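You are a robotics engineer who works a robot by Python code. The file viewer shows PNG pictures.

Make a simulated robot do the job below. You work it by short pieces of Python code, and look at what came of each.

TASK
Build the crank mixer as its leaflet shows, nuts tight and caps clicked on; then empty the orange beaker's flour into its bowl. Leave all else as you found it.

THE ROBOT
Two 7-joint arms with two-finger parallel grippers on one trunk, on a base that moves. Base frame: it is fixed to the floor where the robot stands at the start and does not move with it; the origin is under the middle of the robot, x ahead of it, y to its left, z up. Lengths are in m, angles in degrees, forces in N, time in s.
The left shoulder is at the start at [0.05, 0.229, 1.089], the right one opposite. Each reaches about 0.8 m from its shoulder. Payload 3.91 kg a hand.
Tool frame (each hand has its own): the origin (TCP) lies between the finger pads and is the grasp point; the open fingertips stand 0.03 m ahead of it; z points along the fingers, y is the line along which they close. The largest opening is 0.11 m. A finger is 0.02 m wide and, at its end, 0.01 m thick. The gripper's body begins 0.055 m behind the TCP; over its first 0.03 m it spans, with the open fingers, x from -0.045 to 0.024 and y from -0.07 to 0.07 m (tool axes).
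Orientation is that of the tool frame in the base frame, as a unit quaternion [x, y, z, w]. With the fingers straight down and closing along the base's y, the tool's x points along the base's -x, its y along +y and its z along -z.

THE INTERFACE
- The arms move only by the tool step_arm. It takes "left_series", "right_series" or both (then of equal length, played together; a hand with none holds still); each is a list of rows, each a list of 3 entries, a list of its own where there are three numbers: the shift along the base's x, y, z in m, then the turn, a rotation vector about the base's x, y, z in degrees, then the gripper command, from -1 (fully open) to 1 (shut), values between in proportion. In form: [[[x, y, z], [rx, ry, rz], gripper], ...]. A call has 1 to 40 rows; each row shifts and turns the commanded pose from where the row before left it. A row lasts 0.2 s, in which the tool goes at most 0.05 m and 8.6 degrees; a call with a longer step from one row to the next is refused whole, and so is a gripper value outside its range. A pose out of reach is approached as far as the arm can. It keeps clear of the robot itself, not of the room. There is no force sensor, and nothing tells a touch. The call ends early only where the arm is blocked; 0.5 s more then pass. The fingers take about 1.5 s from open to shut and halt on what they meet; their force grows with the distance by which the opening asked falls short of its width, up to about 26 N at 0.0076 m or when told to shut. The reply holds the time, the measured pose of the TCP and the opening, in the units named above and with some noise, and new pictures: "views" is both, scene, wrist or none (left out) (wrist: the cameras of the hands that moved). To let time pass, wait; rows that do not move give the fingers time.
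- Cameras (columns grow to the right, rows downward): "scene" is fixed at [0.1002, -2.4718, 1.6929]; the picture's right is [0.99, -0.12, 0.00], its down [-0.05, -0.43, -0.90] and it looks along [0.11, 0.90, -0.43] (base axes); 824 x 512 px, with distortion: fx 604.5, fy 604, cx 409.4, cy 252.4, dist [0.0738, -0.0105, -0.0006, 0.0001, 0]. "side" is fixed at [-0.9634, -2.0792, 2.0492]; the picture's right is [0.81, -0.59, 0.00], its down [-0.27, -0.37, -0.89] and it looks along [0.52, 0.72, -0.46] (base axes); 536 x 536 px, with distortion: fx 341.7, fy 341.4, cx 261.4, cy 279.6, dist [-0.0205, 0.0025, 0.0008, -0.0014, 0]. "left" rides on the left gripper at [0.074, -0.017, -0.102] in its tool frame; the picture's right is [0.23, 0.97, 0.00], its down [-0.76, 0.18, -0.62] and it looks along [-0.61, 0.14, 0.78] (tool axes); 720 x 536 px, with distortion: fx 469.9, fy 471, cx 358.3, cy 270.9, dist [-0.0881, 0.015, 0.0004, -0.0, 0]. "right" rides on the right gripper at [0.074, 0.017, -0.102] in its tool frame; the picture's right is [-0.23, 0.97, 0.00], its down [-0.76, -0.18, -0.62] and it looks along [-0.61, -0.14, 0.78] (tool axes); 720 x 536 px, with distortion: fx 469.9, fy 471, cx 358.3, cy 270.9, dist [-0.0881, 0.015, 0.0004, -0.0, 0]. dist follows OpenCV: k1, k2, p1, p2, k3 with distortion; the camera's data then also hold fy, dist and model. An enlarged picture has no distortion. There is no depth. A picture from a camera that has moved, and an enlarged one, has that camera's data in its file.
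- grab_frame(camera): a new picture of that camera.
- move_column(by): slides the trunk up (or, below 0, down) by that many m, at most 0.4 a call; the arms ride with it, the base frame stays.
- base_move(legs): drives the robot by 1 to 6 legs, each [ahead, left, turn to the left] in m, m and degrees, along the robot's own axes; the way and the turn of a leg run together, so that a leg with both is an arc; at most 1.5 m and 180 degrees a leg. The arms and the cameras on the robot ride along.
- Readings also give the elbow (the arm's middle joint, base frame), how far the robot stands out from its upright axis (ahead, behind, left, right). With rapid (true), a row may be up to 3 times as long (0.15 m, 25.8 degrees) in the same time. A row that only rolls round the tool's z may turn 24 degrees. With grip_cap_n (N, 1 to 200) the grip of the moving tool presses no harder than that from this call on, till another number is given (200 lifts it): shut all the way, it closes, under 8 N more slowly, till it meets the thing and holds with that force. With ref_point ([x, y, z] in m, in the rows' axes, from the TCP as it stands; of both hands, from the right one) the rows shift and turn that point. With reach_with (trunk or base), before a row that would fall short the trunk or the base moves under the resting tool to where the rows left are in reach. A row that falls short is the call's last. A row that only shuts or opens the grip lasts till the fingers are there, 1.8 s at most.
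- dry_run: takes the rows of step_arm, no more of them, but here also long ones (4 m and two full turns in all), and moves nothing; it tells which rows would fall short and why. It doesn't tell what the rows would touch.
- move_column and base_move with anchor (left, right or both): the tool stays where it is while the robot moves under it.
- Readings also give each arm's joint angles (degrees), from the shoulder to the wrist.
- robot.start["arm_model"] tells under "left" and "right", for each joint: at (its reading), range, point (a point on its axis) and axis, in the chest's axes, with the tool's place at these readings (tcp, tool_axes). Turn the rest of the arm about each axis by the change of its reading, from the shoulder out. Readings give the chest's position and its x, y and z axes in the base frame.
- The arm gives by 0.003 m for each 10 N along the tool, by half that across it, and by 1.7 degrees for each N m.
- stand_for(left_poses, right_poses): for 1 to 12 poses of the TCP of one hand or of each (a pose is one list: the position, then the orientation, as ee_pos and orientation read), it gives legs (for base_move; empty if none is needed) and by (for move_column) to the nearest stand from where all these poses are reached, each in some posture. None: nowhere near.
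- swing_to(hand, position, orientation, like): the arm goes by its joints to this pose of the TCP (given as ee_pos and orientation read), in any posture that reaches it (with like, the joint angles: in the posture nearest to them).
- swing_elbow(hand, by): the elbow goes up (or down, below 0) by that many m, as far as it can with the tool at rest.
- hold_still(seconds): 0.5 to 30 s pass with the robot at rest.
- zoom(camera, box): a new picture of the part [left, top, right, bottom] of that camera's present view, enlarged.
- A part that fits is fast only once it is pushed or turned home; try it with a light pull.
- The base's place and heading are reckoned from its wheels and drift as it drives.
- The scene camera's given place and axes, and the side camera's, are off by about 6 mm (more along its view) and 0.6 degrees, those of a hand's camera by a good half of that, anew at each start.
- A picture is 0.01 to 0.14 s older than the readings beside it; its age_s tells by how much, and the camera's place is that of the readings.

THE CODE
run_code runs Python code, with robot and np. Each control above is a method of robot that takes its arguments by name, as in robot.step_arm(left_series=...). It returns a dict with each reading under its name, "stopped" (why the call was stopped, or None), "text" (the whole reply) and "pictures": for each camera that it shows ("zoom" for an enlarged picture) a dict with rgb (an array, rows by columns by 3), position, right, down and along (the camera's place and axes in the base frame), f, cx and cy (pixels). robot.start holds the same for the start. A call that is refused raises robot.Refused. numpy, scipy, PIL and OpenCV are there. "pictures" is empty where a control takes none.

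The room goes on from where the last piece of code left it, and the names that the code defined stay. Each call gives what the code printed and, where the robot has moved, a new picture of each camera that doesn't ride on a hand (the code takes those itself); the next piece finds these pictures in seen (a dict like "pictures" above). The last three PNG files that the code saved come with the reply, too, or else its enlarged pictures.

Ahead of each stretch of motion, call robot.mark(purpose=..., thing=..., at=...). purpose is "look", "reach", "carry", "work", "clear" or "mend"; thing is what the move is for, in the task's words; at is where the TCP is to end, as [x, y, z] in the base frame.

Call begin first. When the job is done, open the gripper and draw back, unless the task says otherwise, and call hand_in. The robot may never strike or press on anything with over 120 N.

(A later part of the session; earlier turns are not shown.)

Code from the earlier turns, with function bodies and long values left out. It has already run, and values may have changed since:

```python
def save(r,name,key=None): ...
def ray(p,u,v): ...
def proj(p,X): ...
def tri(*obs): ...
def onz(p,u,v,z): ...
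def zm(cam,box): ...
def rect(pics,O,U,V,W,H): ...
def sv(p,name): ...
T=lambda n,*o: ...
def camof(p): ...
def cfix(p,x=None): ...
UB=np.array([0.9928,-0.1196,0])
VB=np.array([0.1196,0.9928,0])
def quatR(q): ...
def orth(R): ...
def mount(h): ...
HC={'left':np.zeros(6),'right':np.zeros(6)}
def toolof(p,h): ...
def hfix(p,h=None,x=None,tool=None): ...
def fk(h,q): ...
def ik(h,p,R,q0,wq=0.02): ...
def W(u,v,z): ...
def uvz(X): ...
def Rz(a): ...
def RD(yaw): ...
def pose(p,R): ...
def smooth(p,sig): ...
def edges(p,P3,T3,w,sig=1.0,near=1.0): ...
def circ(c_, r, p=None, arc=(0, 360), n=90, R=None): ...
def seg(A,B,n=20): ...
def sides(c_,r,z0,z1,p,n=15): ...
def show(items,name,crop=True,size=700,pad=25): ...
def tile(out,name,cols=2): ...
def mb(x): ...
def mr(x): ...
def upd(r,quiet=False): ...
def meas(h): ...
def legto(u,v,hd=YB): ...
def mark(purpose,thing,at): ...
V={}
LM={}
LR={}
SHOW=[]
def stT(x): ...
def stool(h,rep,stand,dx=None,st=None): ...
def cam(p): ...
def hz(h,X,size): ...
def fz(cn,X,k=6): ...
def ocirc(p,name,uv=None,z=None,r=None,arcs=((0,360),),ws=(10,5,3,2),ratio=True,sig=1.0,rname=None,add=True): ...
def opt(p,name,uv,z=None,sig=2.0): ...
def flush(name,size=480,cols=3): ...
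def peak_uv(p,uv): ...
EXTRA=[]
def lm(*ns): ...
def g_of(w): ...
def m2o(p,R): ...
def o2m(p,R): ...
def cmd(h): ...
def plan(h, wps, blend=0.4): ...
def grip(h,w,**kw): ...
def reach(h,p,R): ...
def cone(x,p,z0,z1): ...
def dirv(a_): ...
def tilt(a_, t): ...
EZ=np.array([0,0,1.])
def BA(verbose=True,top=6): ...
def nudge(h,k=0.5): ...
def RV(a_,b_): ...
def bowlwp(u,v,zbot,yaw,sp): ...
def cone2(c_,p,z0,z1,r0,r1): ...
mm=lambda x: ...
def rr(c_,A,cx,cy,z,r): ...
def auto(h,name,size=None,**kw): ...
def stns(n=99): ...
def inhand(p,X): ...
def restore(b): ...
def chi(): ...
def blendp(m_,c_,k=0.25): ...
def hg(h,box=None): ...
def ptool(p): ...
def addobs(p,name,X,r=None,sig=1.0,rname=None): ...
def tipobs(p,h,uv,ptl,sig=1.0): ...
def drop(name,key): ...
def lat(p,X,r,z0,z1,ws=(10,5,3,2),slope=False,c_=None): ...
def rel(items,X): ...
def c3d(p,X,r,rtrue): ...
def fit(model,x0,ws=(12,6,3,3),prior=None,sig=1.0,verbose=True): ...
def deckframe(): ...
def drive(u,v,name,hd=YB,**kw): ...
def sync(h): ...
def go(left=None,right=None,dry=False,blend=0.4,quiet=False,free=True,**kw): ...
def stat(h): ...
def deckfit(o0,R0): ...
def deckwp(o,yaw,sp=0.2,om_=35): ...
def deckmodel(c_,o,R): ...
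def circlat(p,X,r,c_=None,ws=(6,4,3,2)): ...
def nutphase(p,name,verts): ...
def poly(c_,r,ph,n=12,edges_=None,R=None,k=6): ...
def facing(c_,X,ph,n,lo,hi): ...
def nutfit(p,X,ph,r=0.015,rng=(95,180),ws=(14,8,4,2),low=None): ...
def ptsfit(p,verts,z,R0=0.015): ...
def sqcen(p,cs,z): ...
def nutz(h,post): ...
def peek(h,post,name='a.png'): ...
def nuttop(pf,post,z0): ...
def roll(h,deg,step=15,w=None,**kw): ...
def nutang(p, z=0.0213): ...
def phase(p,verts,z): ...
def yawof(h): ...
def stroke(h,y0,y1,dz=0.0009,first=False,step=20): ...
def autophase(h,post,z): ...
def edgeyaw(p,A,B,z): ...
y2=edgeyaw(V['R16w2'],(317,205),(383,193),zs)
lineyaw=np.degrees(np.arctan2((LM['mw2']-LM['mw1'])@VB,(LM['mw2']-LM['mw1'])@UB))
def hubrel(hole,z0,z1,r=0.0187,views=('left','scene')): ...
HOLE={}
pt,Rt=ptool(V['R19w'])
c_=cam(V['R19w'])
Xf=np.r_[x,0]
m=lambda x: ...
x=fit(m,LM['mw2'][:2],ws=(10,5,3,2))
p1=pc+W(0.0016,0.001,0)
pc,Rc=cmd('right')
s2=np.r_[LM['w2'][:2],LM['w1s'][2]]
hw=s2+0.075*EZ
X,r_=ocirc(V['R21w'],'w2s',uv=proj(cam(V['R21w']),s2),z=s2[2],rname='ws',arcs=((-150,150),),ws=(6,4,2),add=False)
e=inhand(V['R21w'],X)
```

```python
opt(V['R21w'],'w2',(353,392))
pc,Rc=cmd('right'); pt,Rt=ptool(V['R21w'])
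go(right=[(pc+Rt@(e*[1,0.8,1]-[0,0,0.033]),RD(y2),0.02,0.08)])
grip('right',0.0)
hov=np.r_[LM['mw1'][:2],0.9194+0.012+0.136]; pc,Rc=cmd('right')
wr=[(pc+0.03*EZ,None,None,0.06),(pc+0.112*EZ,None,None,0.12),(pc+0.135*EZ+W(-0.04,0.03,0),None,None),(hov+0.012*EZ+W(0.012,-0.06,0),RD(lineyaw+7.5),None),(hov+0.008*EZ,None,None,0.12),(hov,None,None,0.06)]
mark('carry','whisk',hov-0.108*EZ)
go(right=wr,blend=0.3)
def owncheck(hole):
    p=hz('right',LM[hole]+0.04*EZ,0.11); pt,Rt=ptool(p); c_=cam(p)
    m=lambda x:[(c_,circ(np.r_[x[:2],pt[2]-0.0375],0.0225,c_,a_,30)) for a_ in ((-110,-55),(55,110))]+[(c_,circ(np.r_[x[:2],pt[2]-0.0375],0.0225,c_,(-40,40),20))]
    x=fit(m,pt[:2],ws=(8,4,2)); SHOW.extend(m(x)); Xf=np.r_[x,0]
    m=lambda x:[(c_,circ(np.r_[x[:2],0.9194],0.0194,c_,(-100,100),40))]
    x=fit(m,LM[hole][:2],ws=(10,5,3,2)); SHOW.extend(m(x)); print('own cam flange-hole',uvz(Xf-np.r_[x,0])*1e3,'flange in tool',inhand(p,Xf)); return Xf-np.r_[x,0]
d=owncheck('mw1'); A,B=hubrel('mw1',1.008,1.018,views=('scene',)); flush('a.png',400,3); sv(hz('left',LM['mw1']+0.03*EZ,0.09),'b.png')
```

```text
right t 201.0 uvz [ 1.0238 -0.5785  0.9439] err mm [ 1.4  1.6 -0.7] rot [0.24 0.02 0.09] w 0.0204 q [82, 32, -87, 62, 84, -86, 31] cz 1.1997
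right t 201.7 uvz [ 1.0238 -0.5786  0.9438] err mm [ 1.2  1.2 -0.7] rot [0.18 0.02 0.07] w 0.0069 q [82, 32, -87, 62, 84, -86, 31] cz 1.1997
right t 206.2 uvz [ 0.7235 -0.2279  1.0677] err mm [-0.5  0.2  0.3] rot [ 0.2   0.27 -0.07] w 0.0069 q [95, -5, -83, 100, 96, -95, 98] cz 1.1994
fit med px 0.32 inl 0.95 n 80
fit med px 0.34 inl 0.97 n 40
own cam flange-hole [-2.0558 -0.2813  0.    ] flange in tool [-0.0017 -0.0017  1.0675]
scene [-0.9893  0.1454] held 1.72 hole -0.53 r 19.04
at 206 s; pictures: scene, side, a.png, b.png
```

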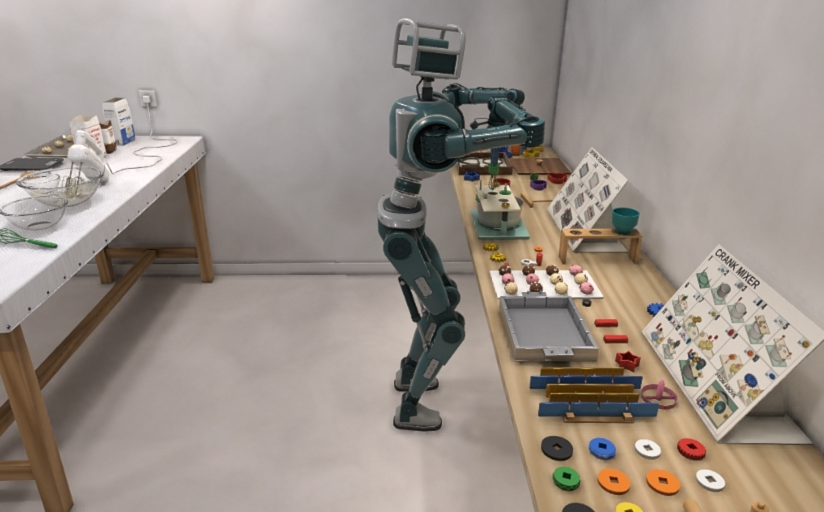

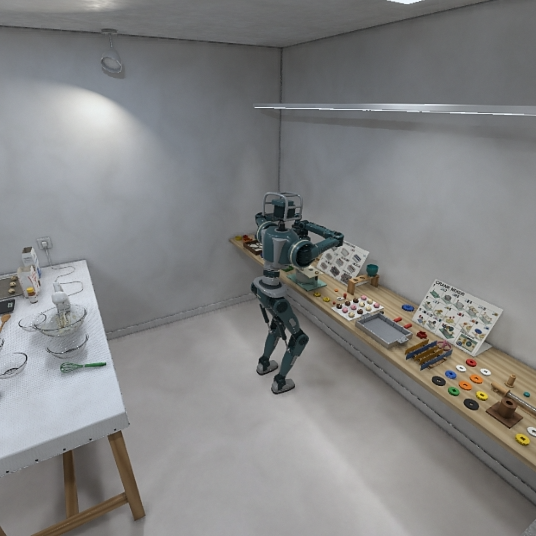

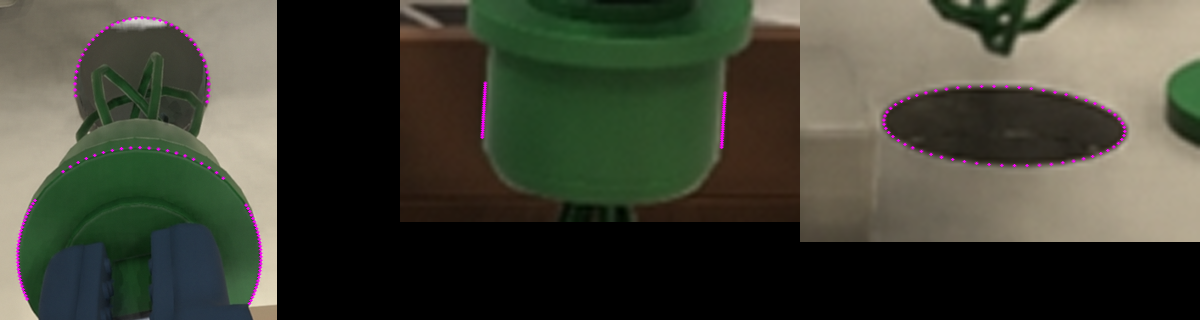

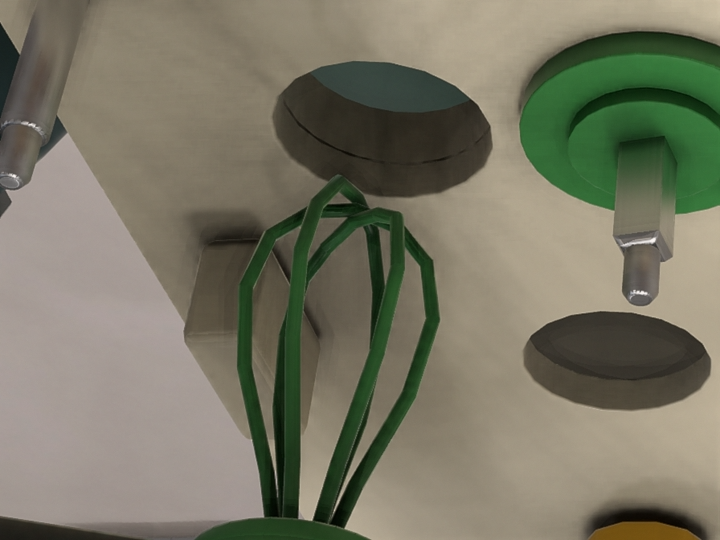

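```python
pc,Rc=cmd('right'); p1=pc+W(0.0021,0.0003,0)
go(right=[(p1-0.01*EZ,None,None,0.04),(np.r_[p1[:2],0.99],None,None,0.08),(np.r_[p1[:2],0.9595],None,None,0.035)],blend=0.3,free=False)
V['L20w']=hz('left',(LM['mw1']+LM['mw2'])/2+0.01*EZ,0.09); sv(V['L20w'],'a.png')
```

```text
right t 208.8 uvz [ 0.7253 -0.2278  0.9616] err mm [-0.8  0.   2.1] rot [ 0.26  0.05 -0.1 ] w 0.0069 q [86, -5, -95, 100, 86, -86, 98] cz 1.197
at 209 s; pictures: scene, side, a.png
```

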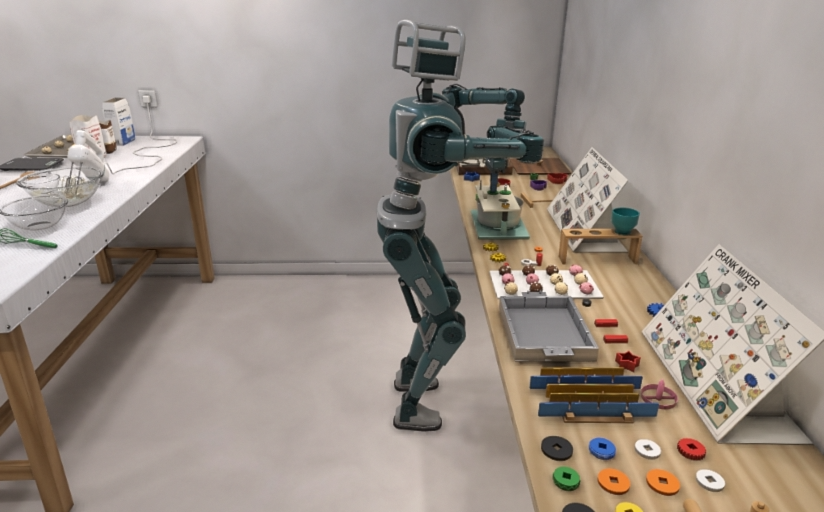

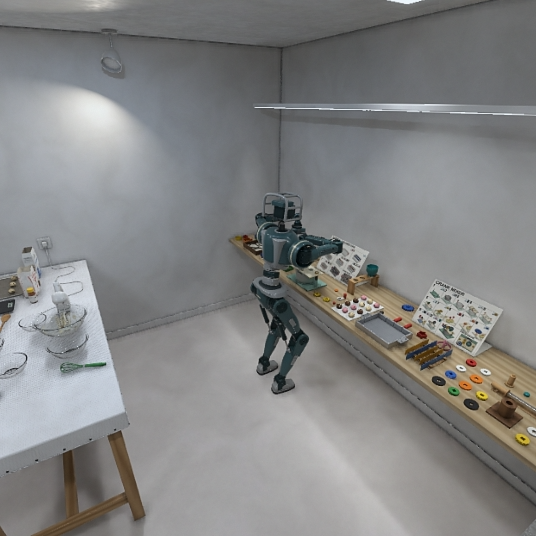

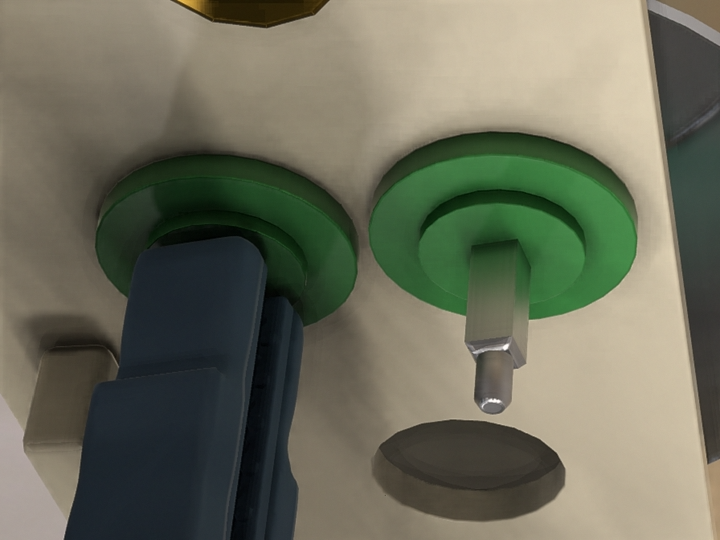

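```python
pc,Rc=cmd('right')
mark('clear','whisk',pc+0.05*EZ)
grip('right',0.022)
BA(1)
hg_=LM['g1']+0.06*EZ
mark('reach','yellow gear',LM['g1']+0.0235*EZ)
wr=[(pc+0.045*EZ,None,0.022,0.12),(np.r_[(hg_+0.01*VB)[:2],0.985],RD(11),0.034),(hg_,None,None,0.15)]
go(right=wr)
V['R22']=hg('right'); V['R22g']=hz('right',LM['g1']-0.004*EZ,0.06); V['L21a']=hz('left',LM['mw1']+0.022*EZ,0.045); V['L21b']=hz('left',LM['mw2']+0.022*EZ,0.045)
X,r_=ocirc(V['R22g'],'g1',rname='hub',ws=(16,8,4,2)); e=inhand(V['R22g'],c3d(V['R22g'],X,r_,LR['hub'])); print(e,inhand(V['R22g'],X)); flush('b.png')
tile([V['R22'],V['R22g'],V['L21a'],V['L21b']],'a.png')
```

```text
right t 209.6 uvz [ 0.7251 -0.2268  0.9587] err mm [-1.   1.  -0.8] rot [ 0.13  0.07 -0.05] w 0.0222 q [86, -5, -96, 100, 86, -85, 98] cz 1.1968
worst [(1.2, ('stn', ('right', 2))), (1.1, (('side', 0), 'postR')), (0.8, ('stn', ('right', 24))), (0.7, (('right', 2), 'sp2')), (0.7, ('stn', ('right', 7))), (0.7, ('stn', ('left', 13)))]
right t 212.8 uvz [ 0.691  -0.4807  0.8789] err mm [-0.6  2.4 -1.2] rot [ 0.01 -0.15  0.11] w 0.0344 q [76, 45, -108, 137, 62, -80, 86] cz 1.1989
g1 uvz [ 0.6924 -0.4831  0.8201] r 0.01094 med 0.15 n 80
[-0.0011 -0.0011  0.0603] [-0.0007 -0.001   0.0596]
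at 213 s; pictures: scene, side, b.png, a.png
```

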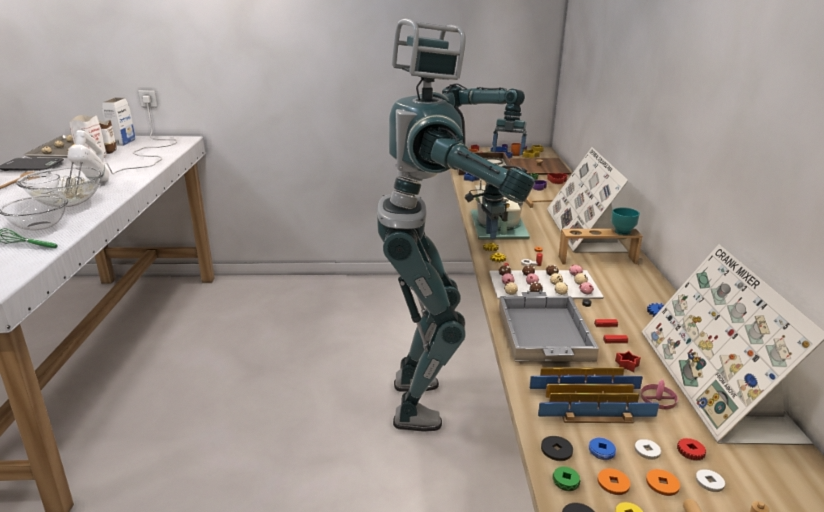

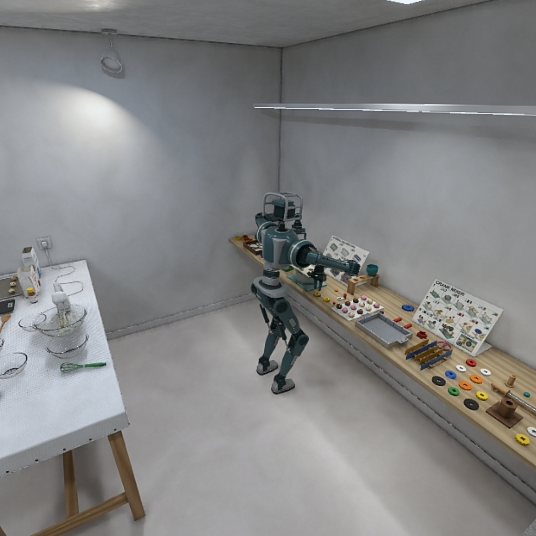

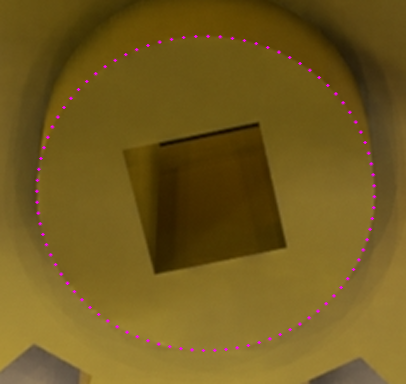

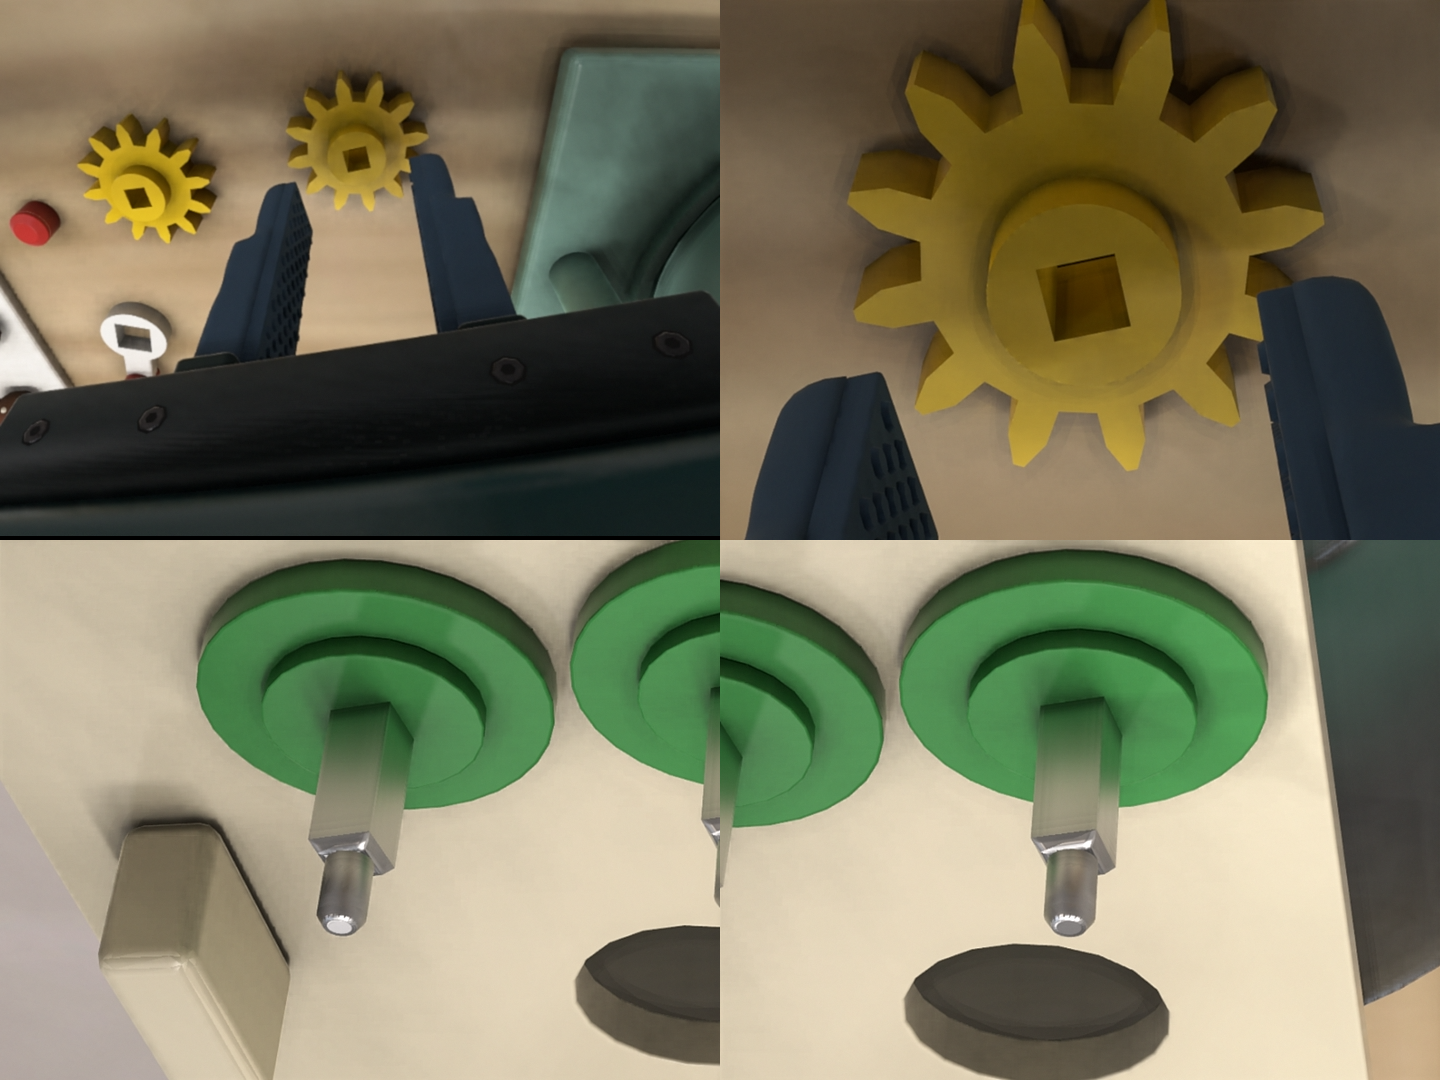

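```python
zs=0.9274
ya=np.mean([edgeyaw(V['L21a'],(331,170),(389,162),zs),edgeyaw(V['L21a'],(389,162),(413,199),zs)]); yb=np.mean([edgeyaw(V['L21b'],(321,166),(383,157),zs),edgeyaw(V['L21b'],(383,157),(402,194),zs)])
ocirc(V['L21a'],'sA',uv=(374,178),z=zs,r=0.0138,arcs=((-130,130),),ws=(6,4,2),rname='ws'); ocirc(V['L21b'],'sB',uv=(363,173),z=zs,r=0.0138,arcs=((-130,130),),ws=(6,4,2),rname='ws')
opt(V['L21a'],'tA',(339,387),0.9574); opt(V['L21b'],'tB',(350,388),0.9574)
for a_,b_ in (('sA','tA'),('sB','tB')): EXTRA.append(((a_,b_),lambda A,B:np.r_[(A-B)[:2]/0.0002,(B[2]-A[2]-0.030)/0.0005]))
for a_,b_ in (('sA','mw1'),('sB','mw2')): EXTRA.append(((a_,b_),lambda A,B:np.r_[(A-B)[:2]/0.0006,(A[2]-B[2]-0.008)/0.0005]))
auto('right','g2',ws=(16,8,4,2)); V['R22c']=hz('right',LM['cap1'],0.03); V['R22k']=hz('right',LM['crank'],0.04); V['R22g2']=hz('right',LM['g2'],0.05)
_,yg1=sqcen(V['R22g'],[(316,269),(395,253),(411,326),(335,341)],LM['g1'][2])
flush('b.png',360,3); BA(1); lm('sA','sB','tA','tB')
pc,Rc=cmd('right'); pt,Rt=ptool(V['R22g']); e=inhand(V['R22g'],LM['g1']); print(e)
go(right=[(pc+Rt@(e-[0,0,0.0233]),RD(yg1),0.031,0.07)])
grip('right',0.0)
V['R23g']=hz('right',LM['g1']-0.004*EZ,0.06); tile([V['R23g'],V['R22c'],V['R22k'],V['R22g2']],'a.png')
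```

```text
edge yaw 7.716916992471752 len 0.0077914111744729
edge yaw 8.74357048096384 len 0.007865687635406269
edge yaw 8.599449852421486 len 0.007827367706557205
edge yaw 10.20419797363843 len 0.007614476623040937
sA uvz [ 0.7233 -0.2281  0.9274] r 0.01379 med 0.18 n 64
sB uvz [ 0.7713 -0.2273  0.9274] r 0.01382 med 0.23 n 64
g2 uvz [ 0.7058 -0.5715  0.82  ] r 0.01095 med 0.12 n 90
square [ 0.6924 -0.483   0.8201] side 0.00893 yaw 10.65
worst [(1.2, ('stn', ('right', 2))), (1.1, (('side', 0), 'postR')), (0.9, ('stn', ('right', 24))), (0.8, ('stn', ('left', 13))), (0.7, (('right', 2), 'sp2')), (0.7, (('side', 0), 'c4'))]
sA [ 0.724  -0.2276  0.9277] sd [0.5  0.61 0.53] 
sB [ 0.772  -0.2267  0.9278] sd [0.47 0.65 0.56] 
tA [ 0.724  -0.2276  0.9579] sd [0.52 0.64 0.58] 
tB [ 0.772  -0.2268  0.958 ] sd [0.49 0.68 0.6 ] 
[-0.0008 -0.001   0.0597]
right t 214.0 uvz [ 0.6914 -0.4828  0.8429] err mm [-1.   0.8 -0.6] rot [ 0.07 -0.16  0.03] w 0.0317 q [71, 44, -110, 133, 56, -76, 86] cz 1.1989
right t 214.8 uvz [ 0.6913 -0.4827  0.843 ] err mm [-1.   0.7 -0.4] rot [ 0.06 -0.15  0.03] w 0.0206 q [71, 44, -110, 133, 56, -76, 86] cz 1.1989
at 215 s; pictures: scene, side, b.png, a.png
```

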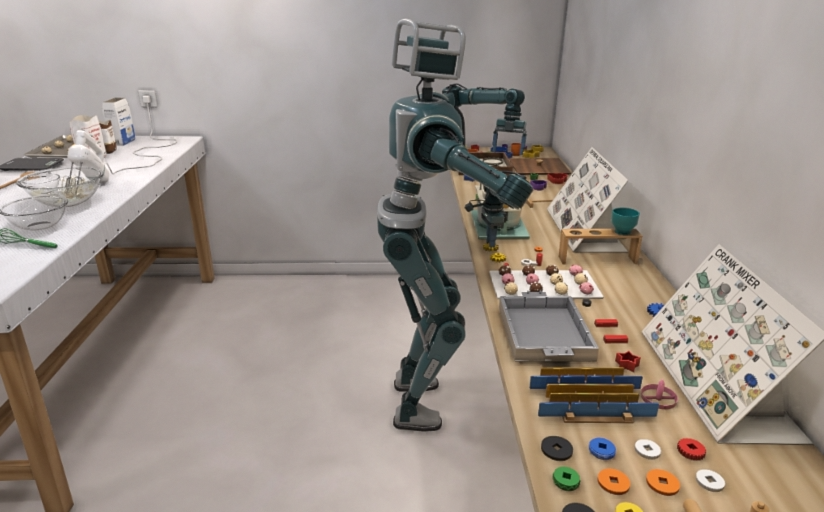

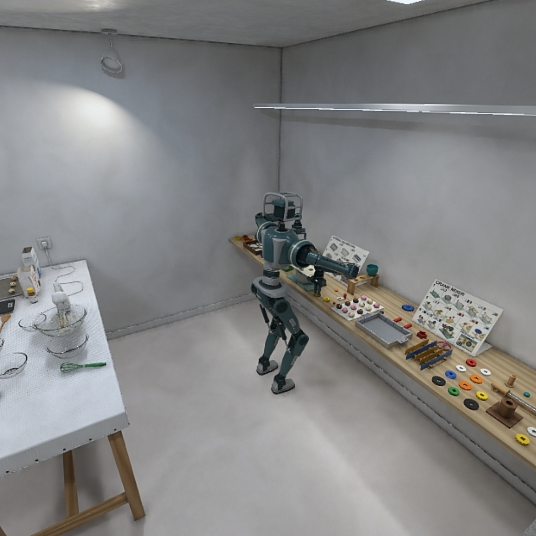

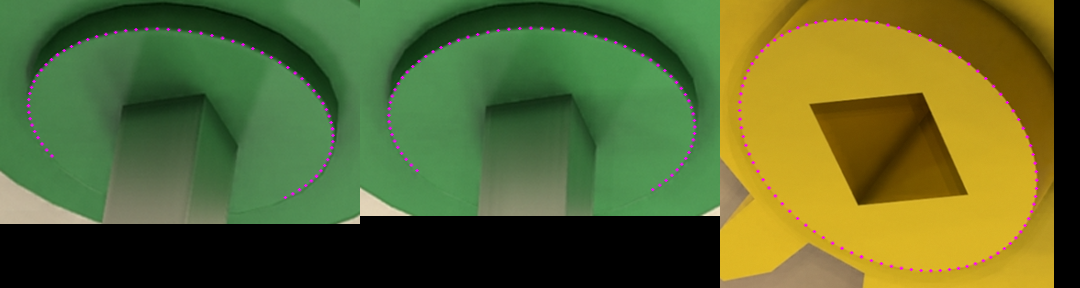

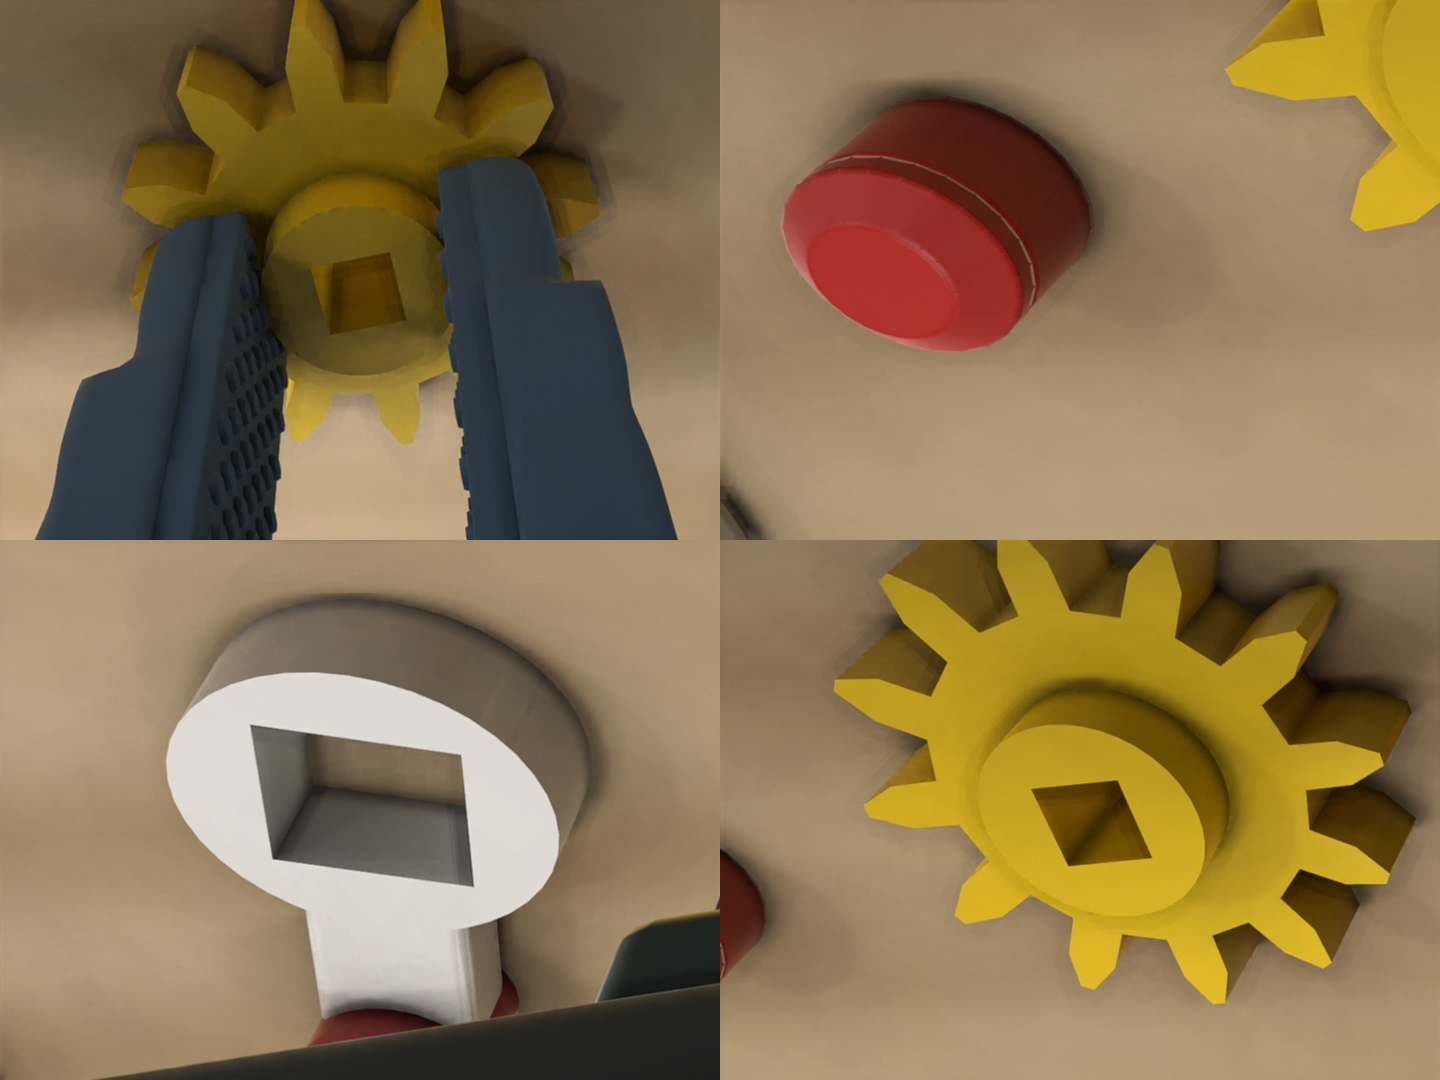

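```python
X,y_=sqcen(V['R22k'],[(250,184),(462,214),(474,346),(273,318)],LM['crank'][2]); k0=('right',V['R22k']['n']); addobs(V['R22k'],'crank',X,None,1.5)
_,yg2=sqcen(V['R22g2'],[(311,249),(397,240),(432,317),(349,326)],LM['g2'][2])
pt,Rt=ptool(V['R23g']); X,y_=sqcen(V['R23g'],[(309,267),(389,252),(406,319),(331,334)],LM['g1'][2]); eg=inhand(V['R23g'],X); dy=y_-yawof('right'); print(eg,dy)
ya=8.2; yb=8.8
Rp=RD(yb-dy); hov=np.r_[LM['tB'][:2],0.958+0.005+0.02]-Rp@eg; pc,Rc=cmd('right')
wr=[(pc+0.03*EZ,None,None,0.12),(pc+0.15*EZ+0.005*VB,None,None),(hov+0.018*EZ+W(-0.005,-0.03,0),Rp,None),(hov,None,None,0.08)]
mark('carry','yellow gear',hov-0.035*EZ)
go(right=wr)
V['R24']=hg('right'); V['L22g']=hz('left',LM['tB']+0.0*EZ,0.075); pf=fz('scene',LM['tB']); V['R24g']=hz('right',LM['tB']+0.025*EZ,0.03); tile([V['R24'],V['L22g'],pf,V['R24g']],'a.png')
```

```text
square [ 0.7961 -0.6078  0.8103] side 0.01886 yaw -13.76
square [ 0.7053 -0.5715  0.8201] side 0.00889 yaw 5.05
square [ 0.6917 -0.4833  0.8201] side 0.00887 yaw 11.34
[ 0.0003 -0.      0.0232] 0.6907720625348155
right t 218.1 uvz [ 0.7717 -0.2263  1.0054] err mm [-0.6  0.5 -0.8] rot [ 0.13 -0.08  0.07] w 0.0206 q [91, -4, -91, 93, 90, -89, 89] cz 1.1987
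at 218 s; pictures: scene, side, a.png
```

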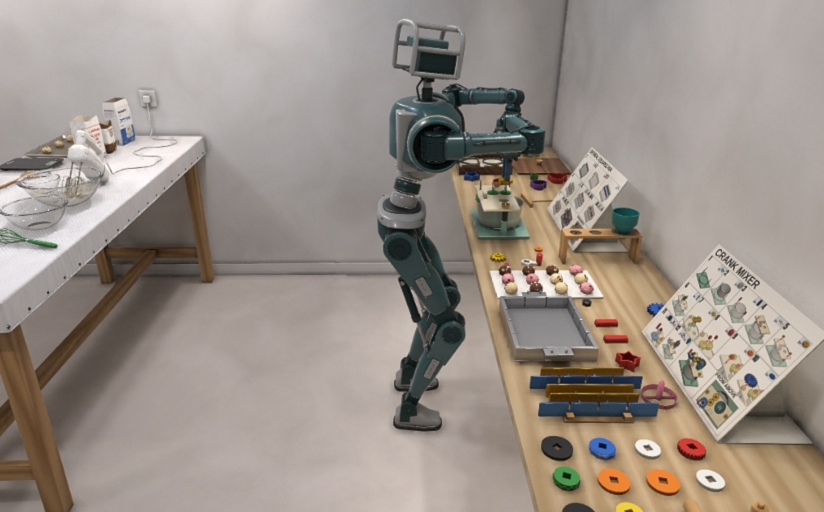

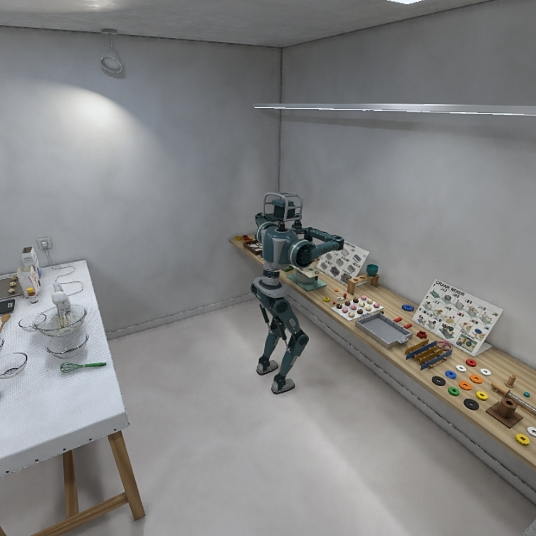

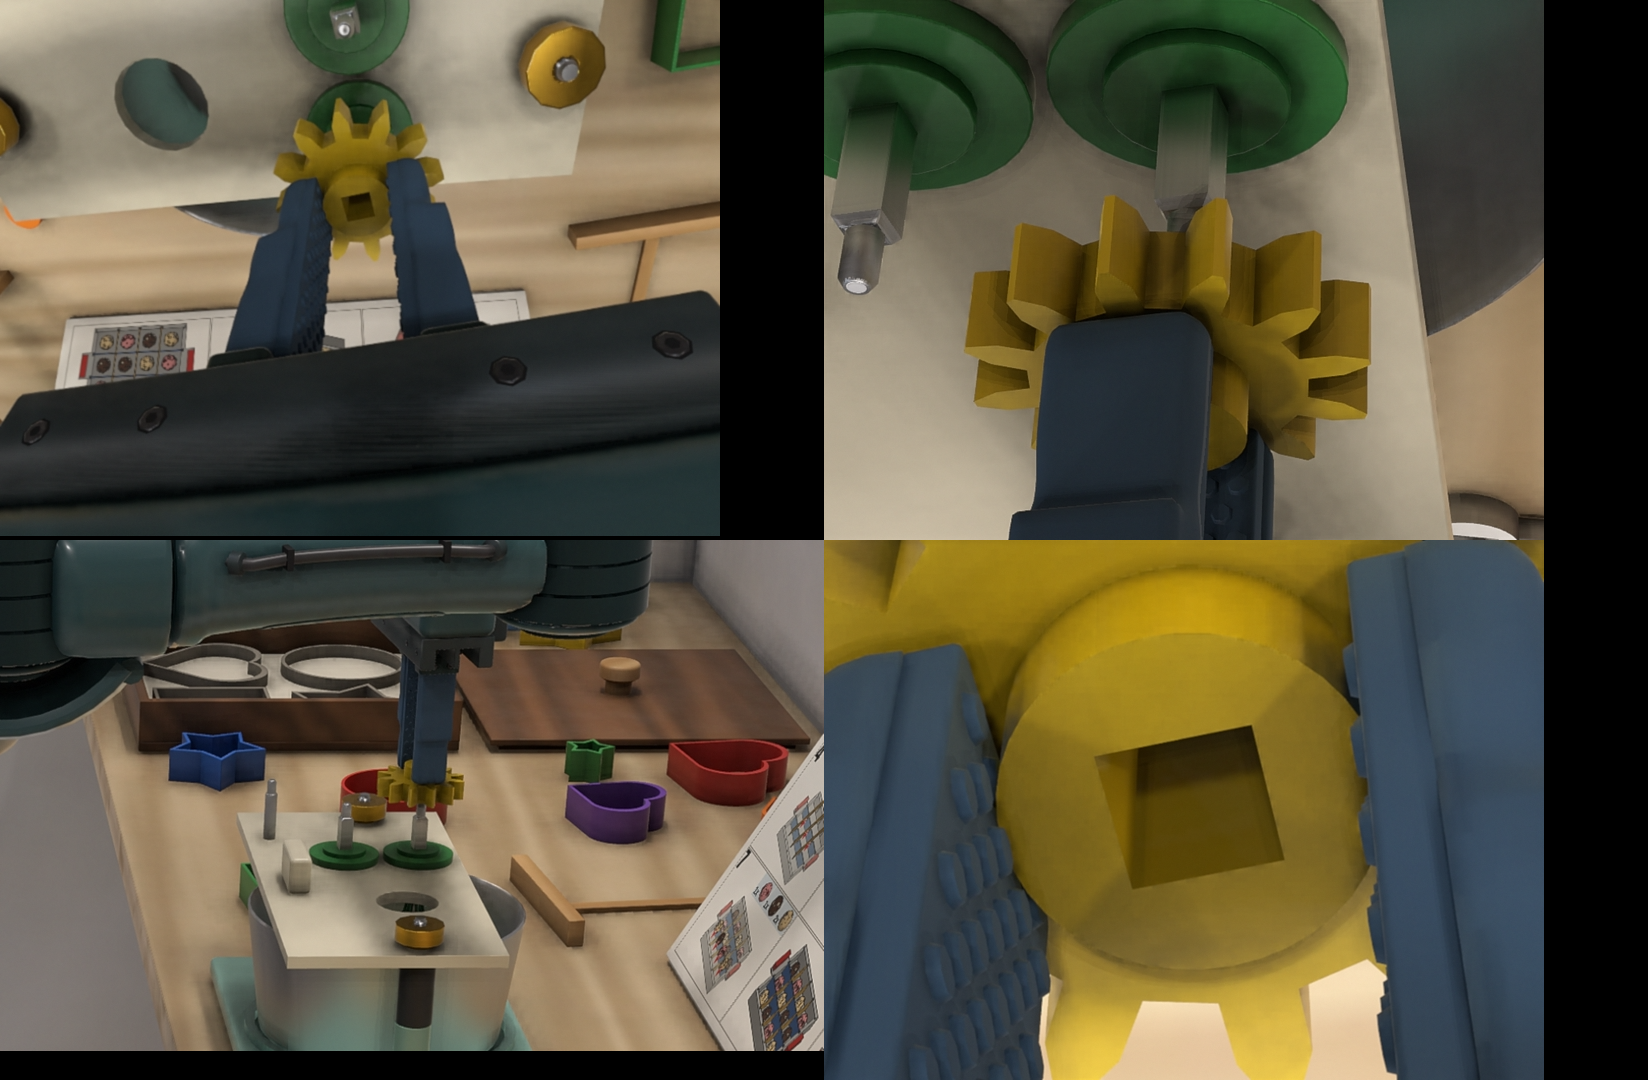

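```python
def tipfit(h,name,r,size=0.02,ws=(14,8,4,2),sig=1.5):
    p=hz(h,LM[name],size); return ocirc(p,name,r=r,ws=ws,ratio=False,sig=sig,rname='x')
auto('right','mhop',ws=(14,8,4,2))
V['R24a']=hz('right',LM['tA'],0.02);V['R24l']=hz('right',LM['postL'],0.02); print(proj(cam(V['R24a']),LM['tA']),proj(cam(V['R24l']),LM['postL']))
X,r_=ptsfit(V['L22g'],[(141,349),(152,404),(545,363),(543,416),(186,302),(495,316),(278,286),(398,287),(486,456)],cmd('right')[0][2]-0.0313,0.028)
c_=cam(V['L22g']); dd=(X-c_['position'])[:2]; n=np.array([-dd[1],dd[0],0])/np.linalg.norm(dd)
print('left cam: gear-shaft',uvz(X-LM['tB'])*1e3,r_,'lat',(X-LM['tB'])@n*1e3,uvz(n))
tile([V['R24a'],V['R24l']],'a.png'); flush('b.png')
```

```text
mhop uvz [ 0.7548 -0.3066  0.9197] r 0.01932 med 0.54 n 89
[365.856  151.0657] [357.9407 280.6939]
left cam: gear-shaft [-2.6998 -3.1299 16.8138] 0.02779335015114036 lat -2.0942865823374404 [ 0.9837 -0.1795  0.    ]
at 218 s; pictures: a.png, b.png
```

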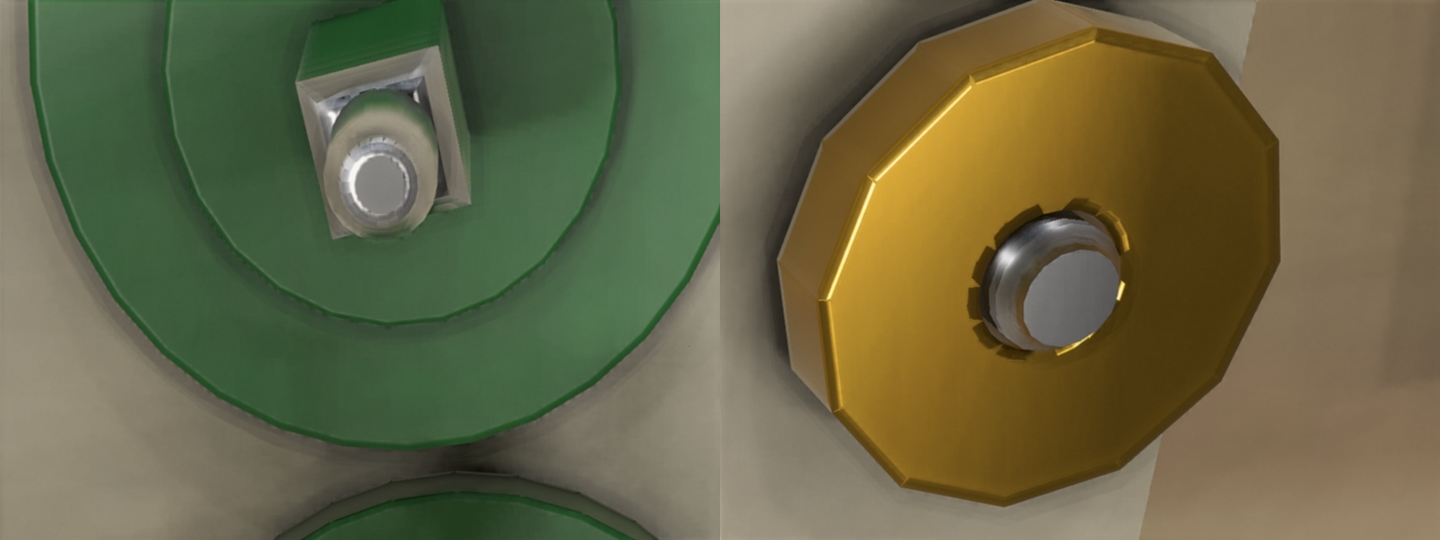

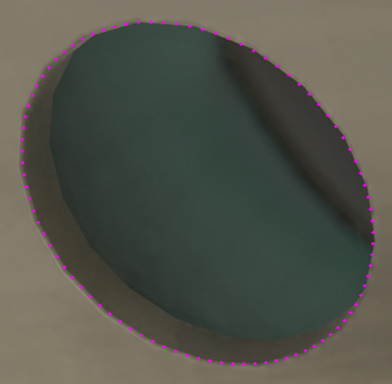

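```python
opt(V['R24a'],'tA',(378,184),sig=1);opt(V['R24l'],'postL',(351,299),sig=1)
opt(V['L22g'],'tA',(32,286),sig=1.5); ocirc(V['L22g'],'sB',uv=(374,98),arcs=((-130,-30),(-25,25),(30,130)),ws=(6,4,2),rname='ws')
pl=hz('left',LM['postL'],0.02); ocirc(pl,'postL',r=0.0029,ws=(14,8,4,2),ratio=False,rname='x')
BA(1); stns(2); lm('tA','tB'); flush('b.png')
pt,Rt=ptool(V['R24g']); X,y_=sqcen(V['R24g'],[(271,217),(429,185),(460,319),(309,348)],pt[2]-0.0232); print('own: gear-shaft',uvz(X-LM['tB'])*1e3,inhand(V['R24g'],X)); d_own=X-LM['tB']
X,r_=ptsfit(V['L22g'],[(141,349),(152,404),(545,363),(543,416),(186,302),(495,316),(278,286),(398,287),(486,456)],pt[2]-0.0313,0.028)
print('left cam: gear-shaft',uvz(X-LM['tB'])*1e3,r_,'lat',(X-LM['tB'])@n*1e3,'own lat',d_own@n*1e3)
```

```text
sB uvz [ 0.7716 -0.2268  0.9278] r 0.01384 med 0.35 n 59
postL uvz [ 0.7467 -0.1489  0.9378] r 0.00300 med 0.09 n 90
worst [(1.3, ('stn', ('right', 2))), (1.0, (('side', 0), 'postR')), (0.9, ('stn', ('right', 107))), (0.8, ('stn', ('right', 24))), (0.8, ('stn', ('left', 13))), (0.8, ('stn', ('right', 10)))]
('right', 107) [-0.033  0.009  0.08 ] [-0.86  0.03  0.43]
('left', 107) [-0.002 -0.027  0.03 ] [ 0.61 -0.26 -0.25]
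tA [ 0.7246 -0.2273  0.9581] sd [0.31 0.35 0.42] 
tB [ 0.7725 -0.2266  0.9581] sd [0.38 0.6  0.56] 
square [ 0.771  -0.2265  0.9832] side 0.00889 yaw 8.34
own: gear-shaft [-1.5146  0.0481 25.0892] [0.0002 0.     0.0232]
left cam: gear-shaft [-2.2284 -2.7473 16.9892] 0.027709789694549312 lat -1.6992486922539665 own lat -1.4986625605403157
at 218 s; pictures: b.png
```

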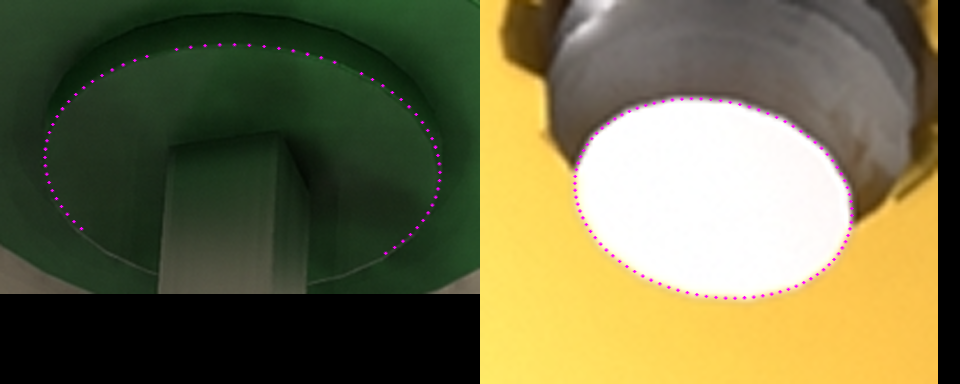

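```python
pc,Rc=cmd('right'); p1=pc+W(0.0015,0.0001,0)
go(right=[(p1-0.004*EZ,Rz(0.3)@Rc,None,0.015),(p1-0.020*EZ,None,None,0.025),(p1-0.0365*EZ,None,None,0.03)],blend=0.3,free=False)
V['L23g']=hz('left',LM['sB']+0.012*EZ,0.075); V['R25g']=hz('right',LM['sB']+0.015*EZ,0.07); tile([V['L23g'],V['R25g']],'a.png')
```

```text
right t 220.1 uvz [ 0.7746 -0.2265  0.9708] err mm [0.8 0.1 1.2] rot [ 0.02 -0.06 -0.35] w 0.0206 q [88, -4, -95, 92, 87, -85, 89] cz 1.1991
at 220 s; pictures: scene, side, a.png
```

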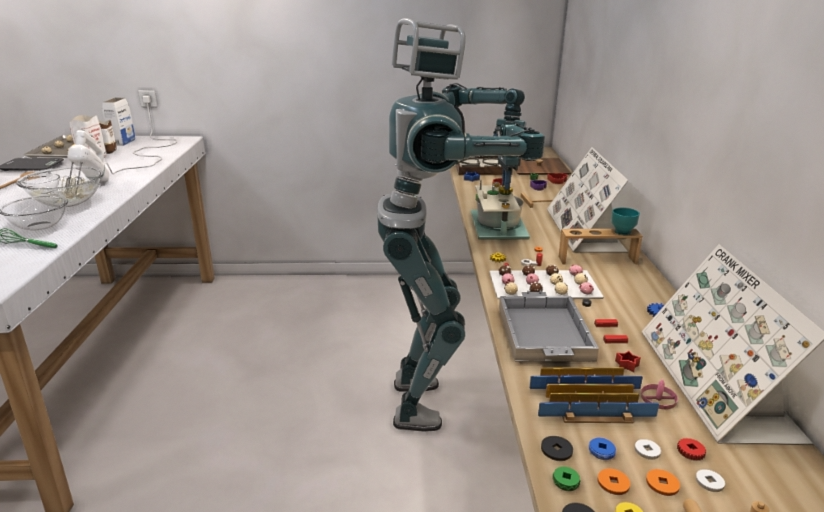

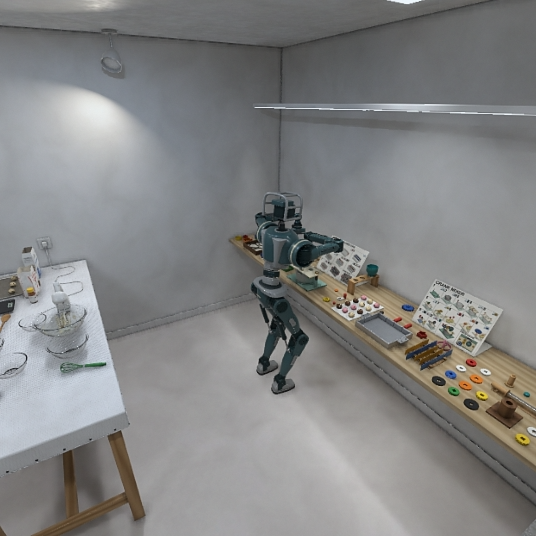

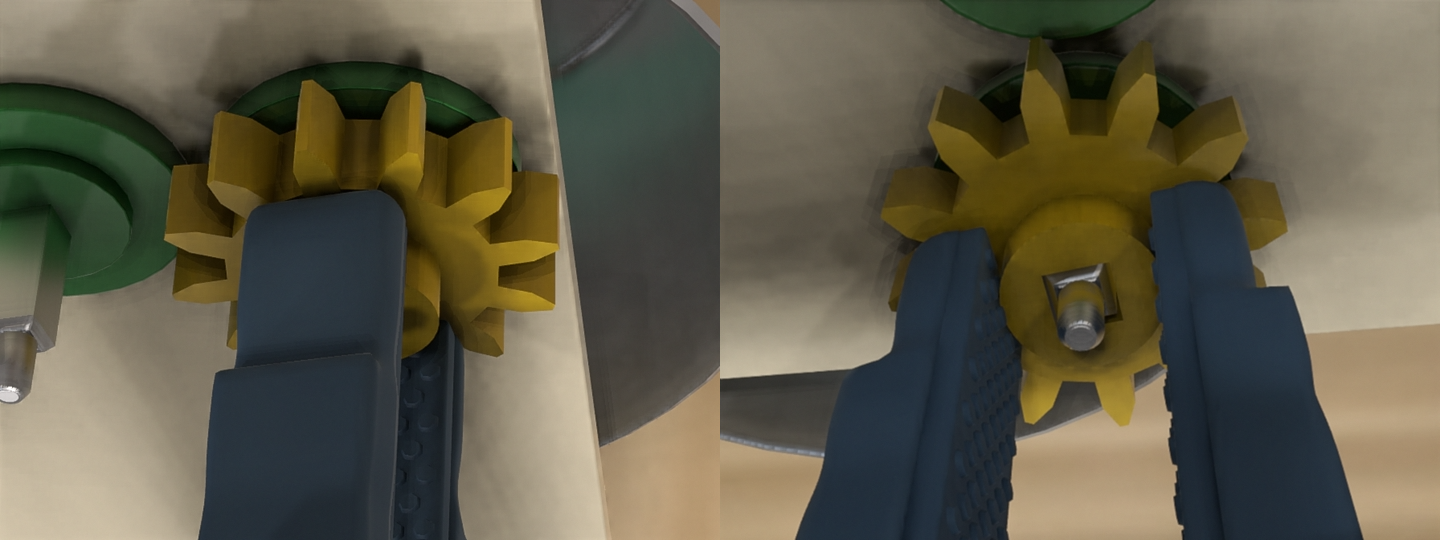

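```python
pc,Rc=cmd('right')
mark('clear','yellow gear',pc+0.05*EZ)
grip('right',0.032)
hg_=LM['g2']+0.06*EZ
mark('reach','yellow gear',LM['g2']+0.0235*EZ)
go(right=[(pc+0.035*EZ,None,0.032,0.12),(W(0.72,-0.50,1.0),RD(5),0.034),(hg_+0.04*EZ,None,None),(hg_,None,None,0.12)])
V['R26']=hg('right'); V['R26g']=hz('right',LM['g2']-0.004*EZ,0.06); V['L24g']=hz('left',LM['sB']+0.012*EZ-0.02*UB,0.08)
X,r_=ocirc(V['R26g'],'g2',rname='hub',ws=(16,8,4,2)); e=inhand(V['R26g'],X); print(e,inhand(V['R26g'],c3d(V['R26g'],X,r_,LR['hub']))); flush('b.png')
V['R26c']=hz('right',LM['cap1'],0.03)
tile([V['R26'],V['R26g'],V['L24g'],V['R26c']],'a.png')
```

```text
right t 220.7 uvz [ 0.7731 -0.2272  0.9698] err mm [-0.7 -0.7  0.1] rot [-0.06 -0.03  0.12] w 0.0316 q [88, -4, -95, 92, 87, -85, 88] cz 1.1989
right t 224.1 uvz [ 0.7049 -0.5719  0.8809] err mm [-0.5 -0.3  0.7] rot [ 0.02 -0.16 -0.03] w 0.0337 q [75, 66, -106, 138, 63, -75, 71] cz 1.1987
g2 uvz [ 0.7039 -0.571   0.8202] r 0.01088 med 0.13 n 88
[0.0012 0.0008 0.0602] [0.0006 0.0006 0.0617]
at 224 s; pictures: scene, side, b.png, a.png
```

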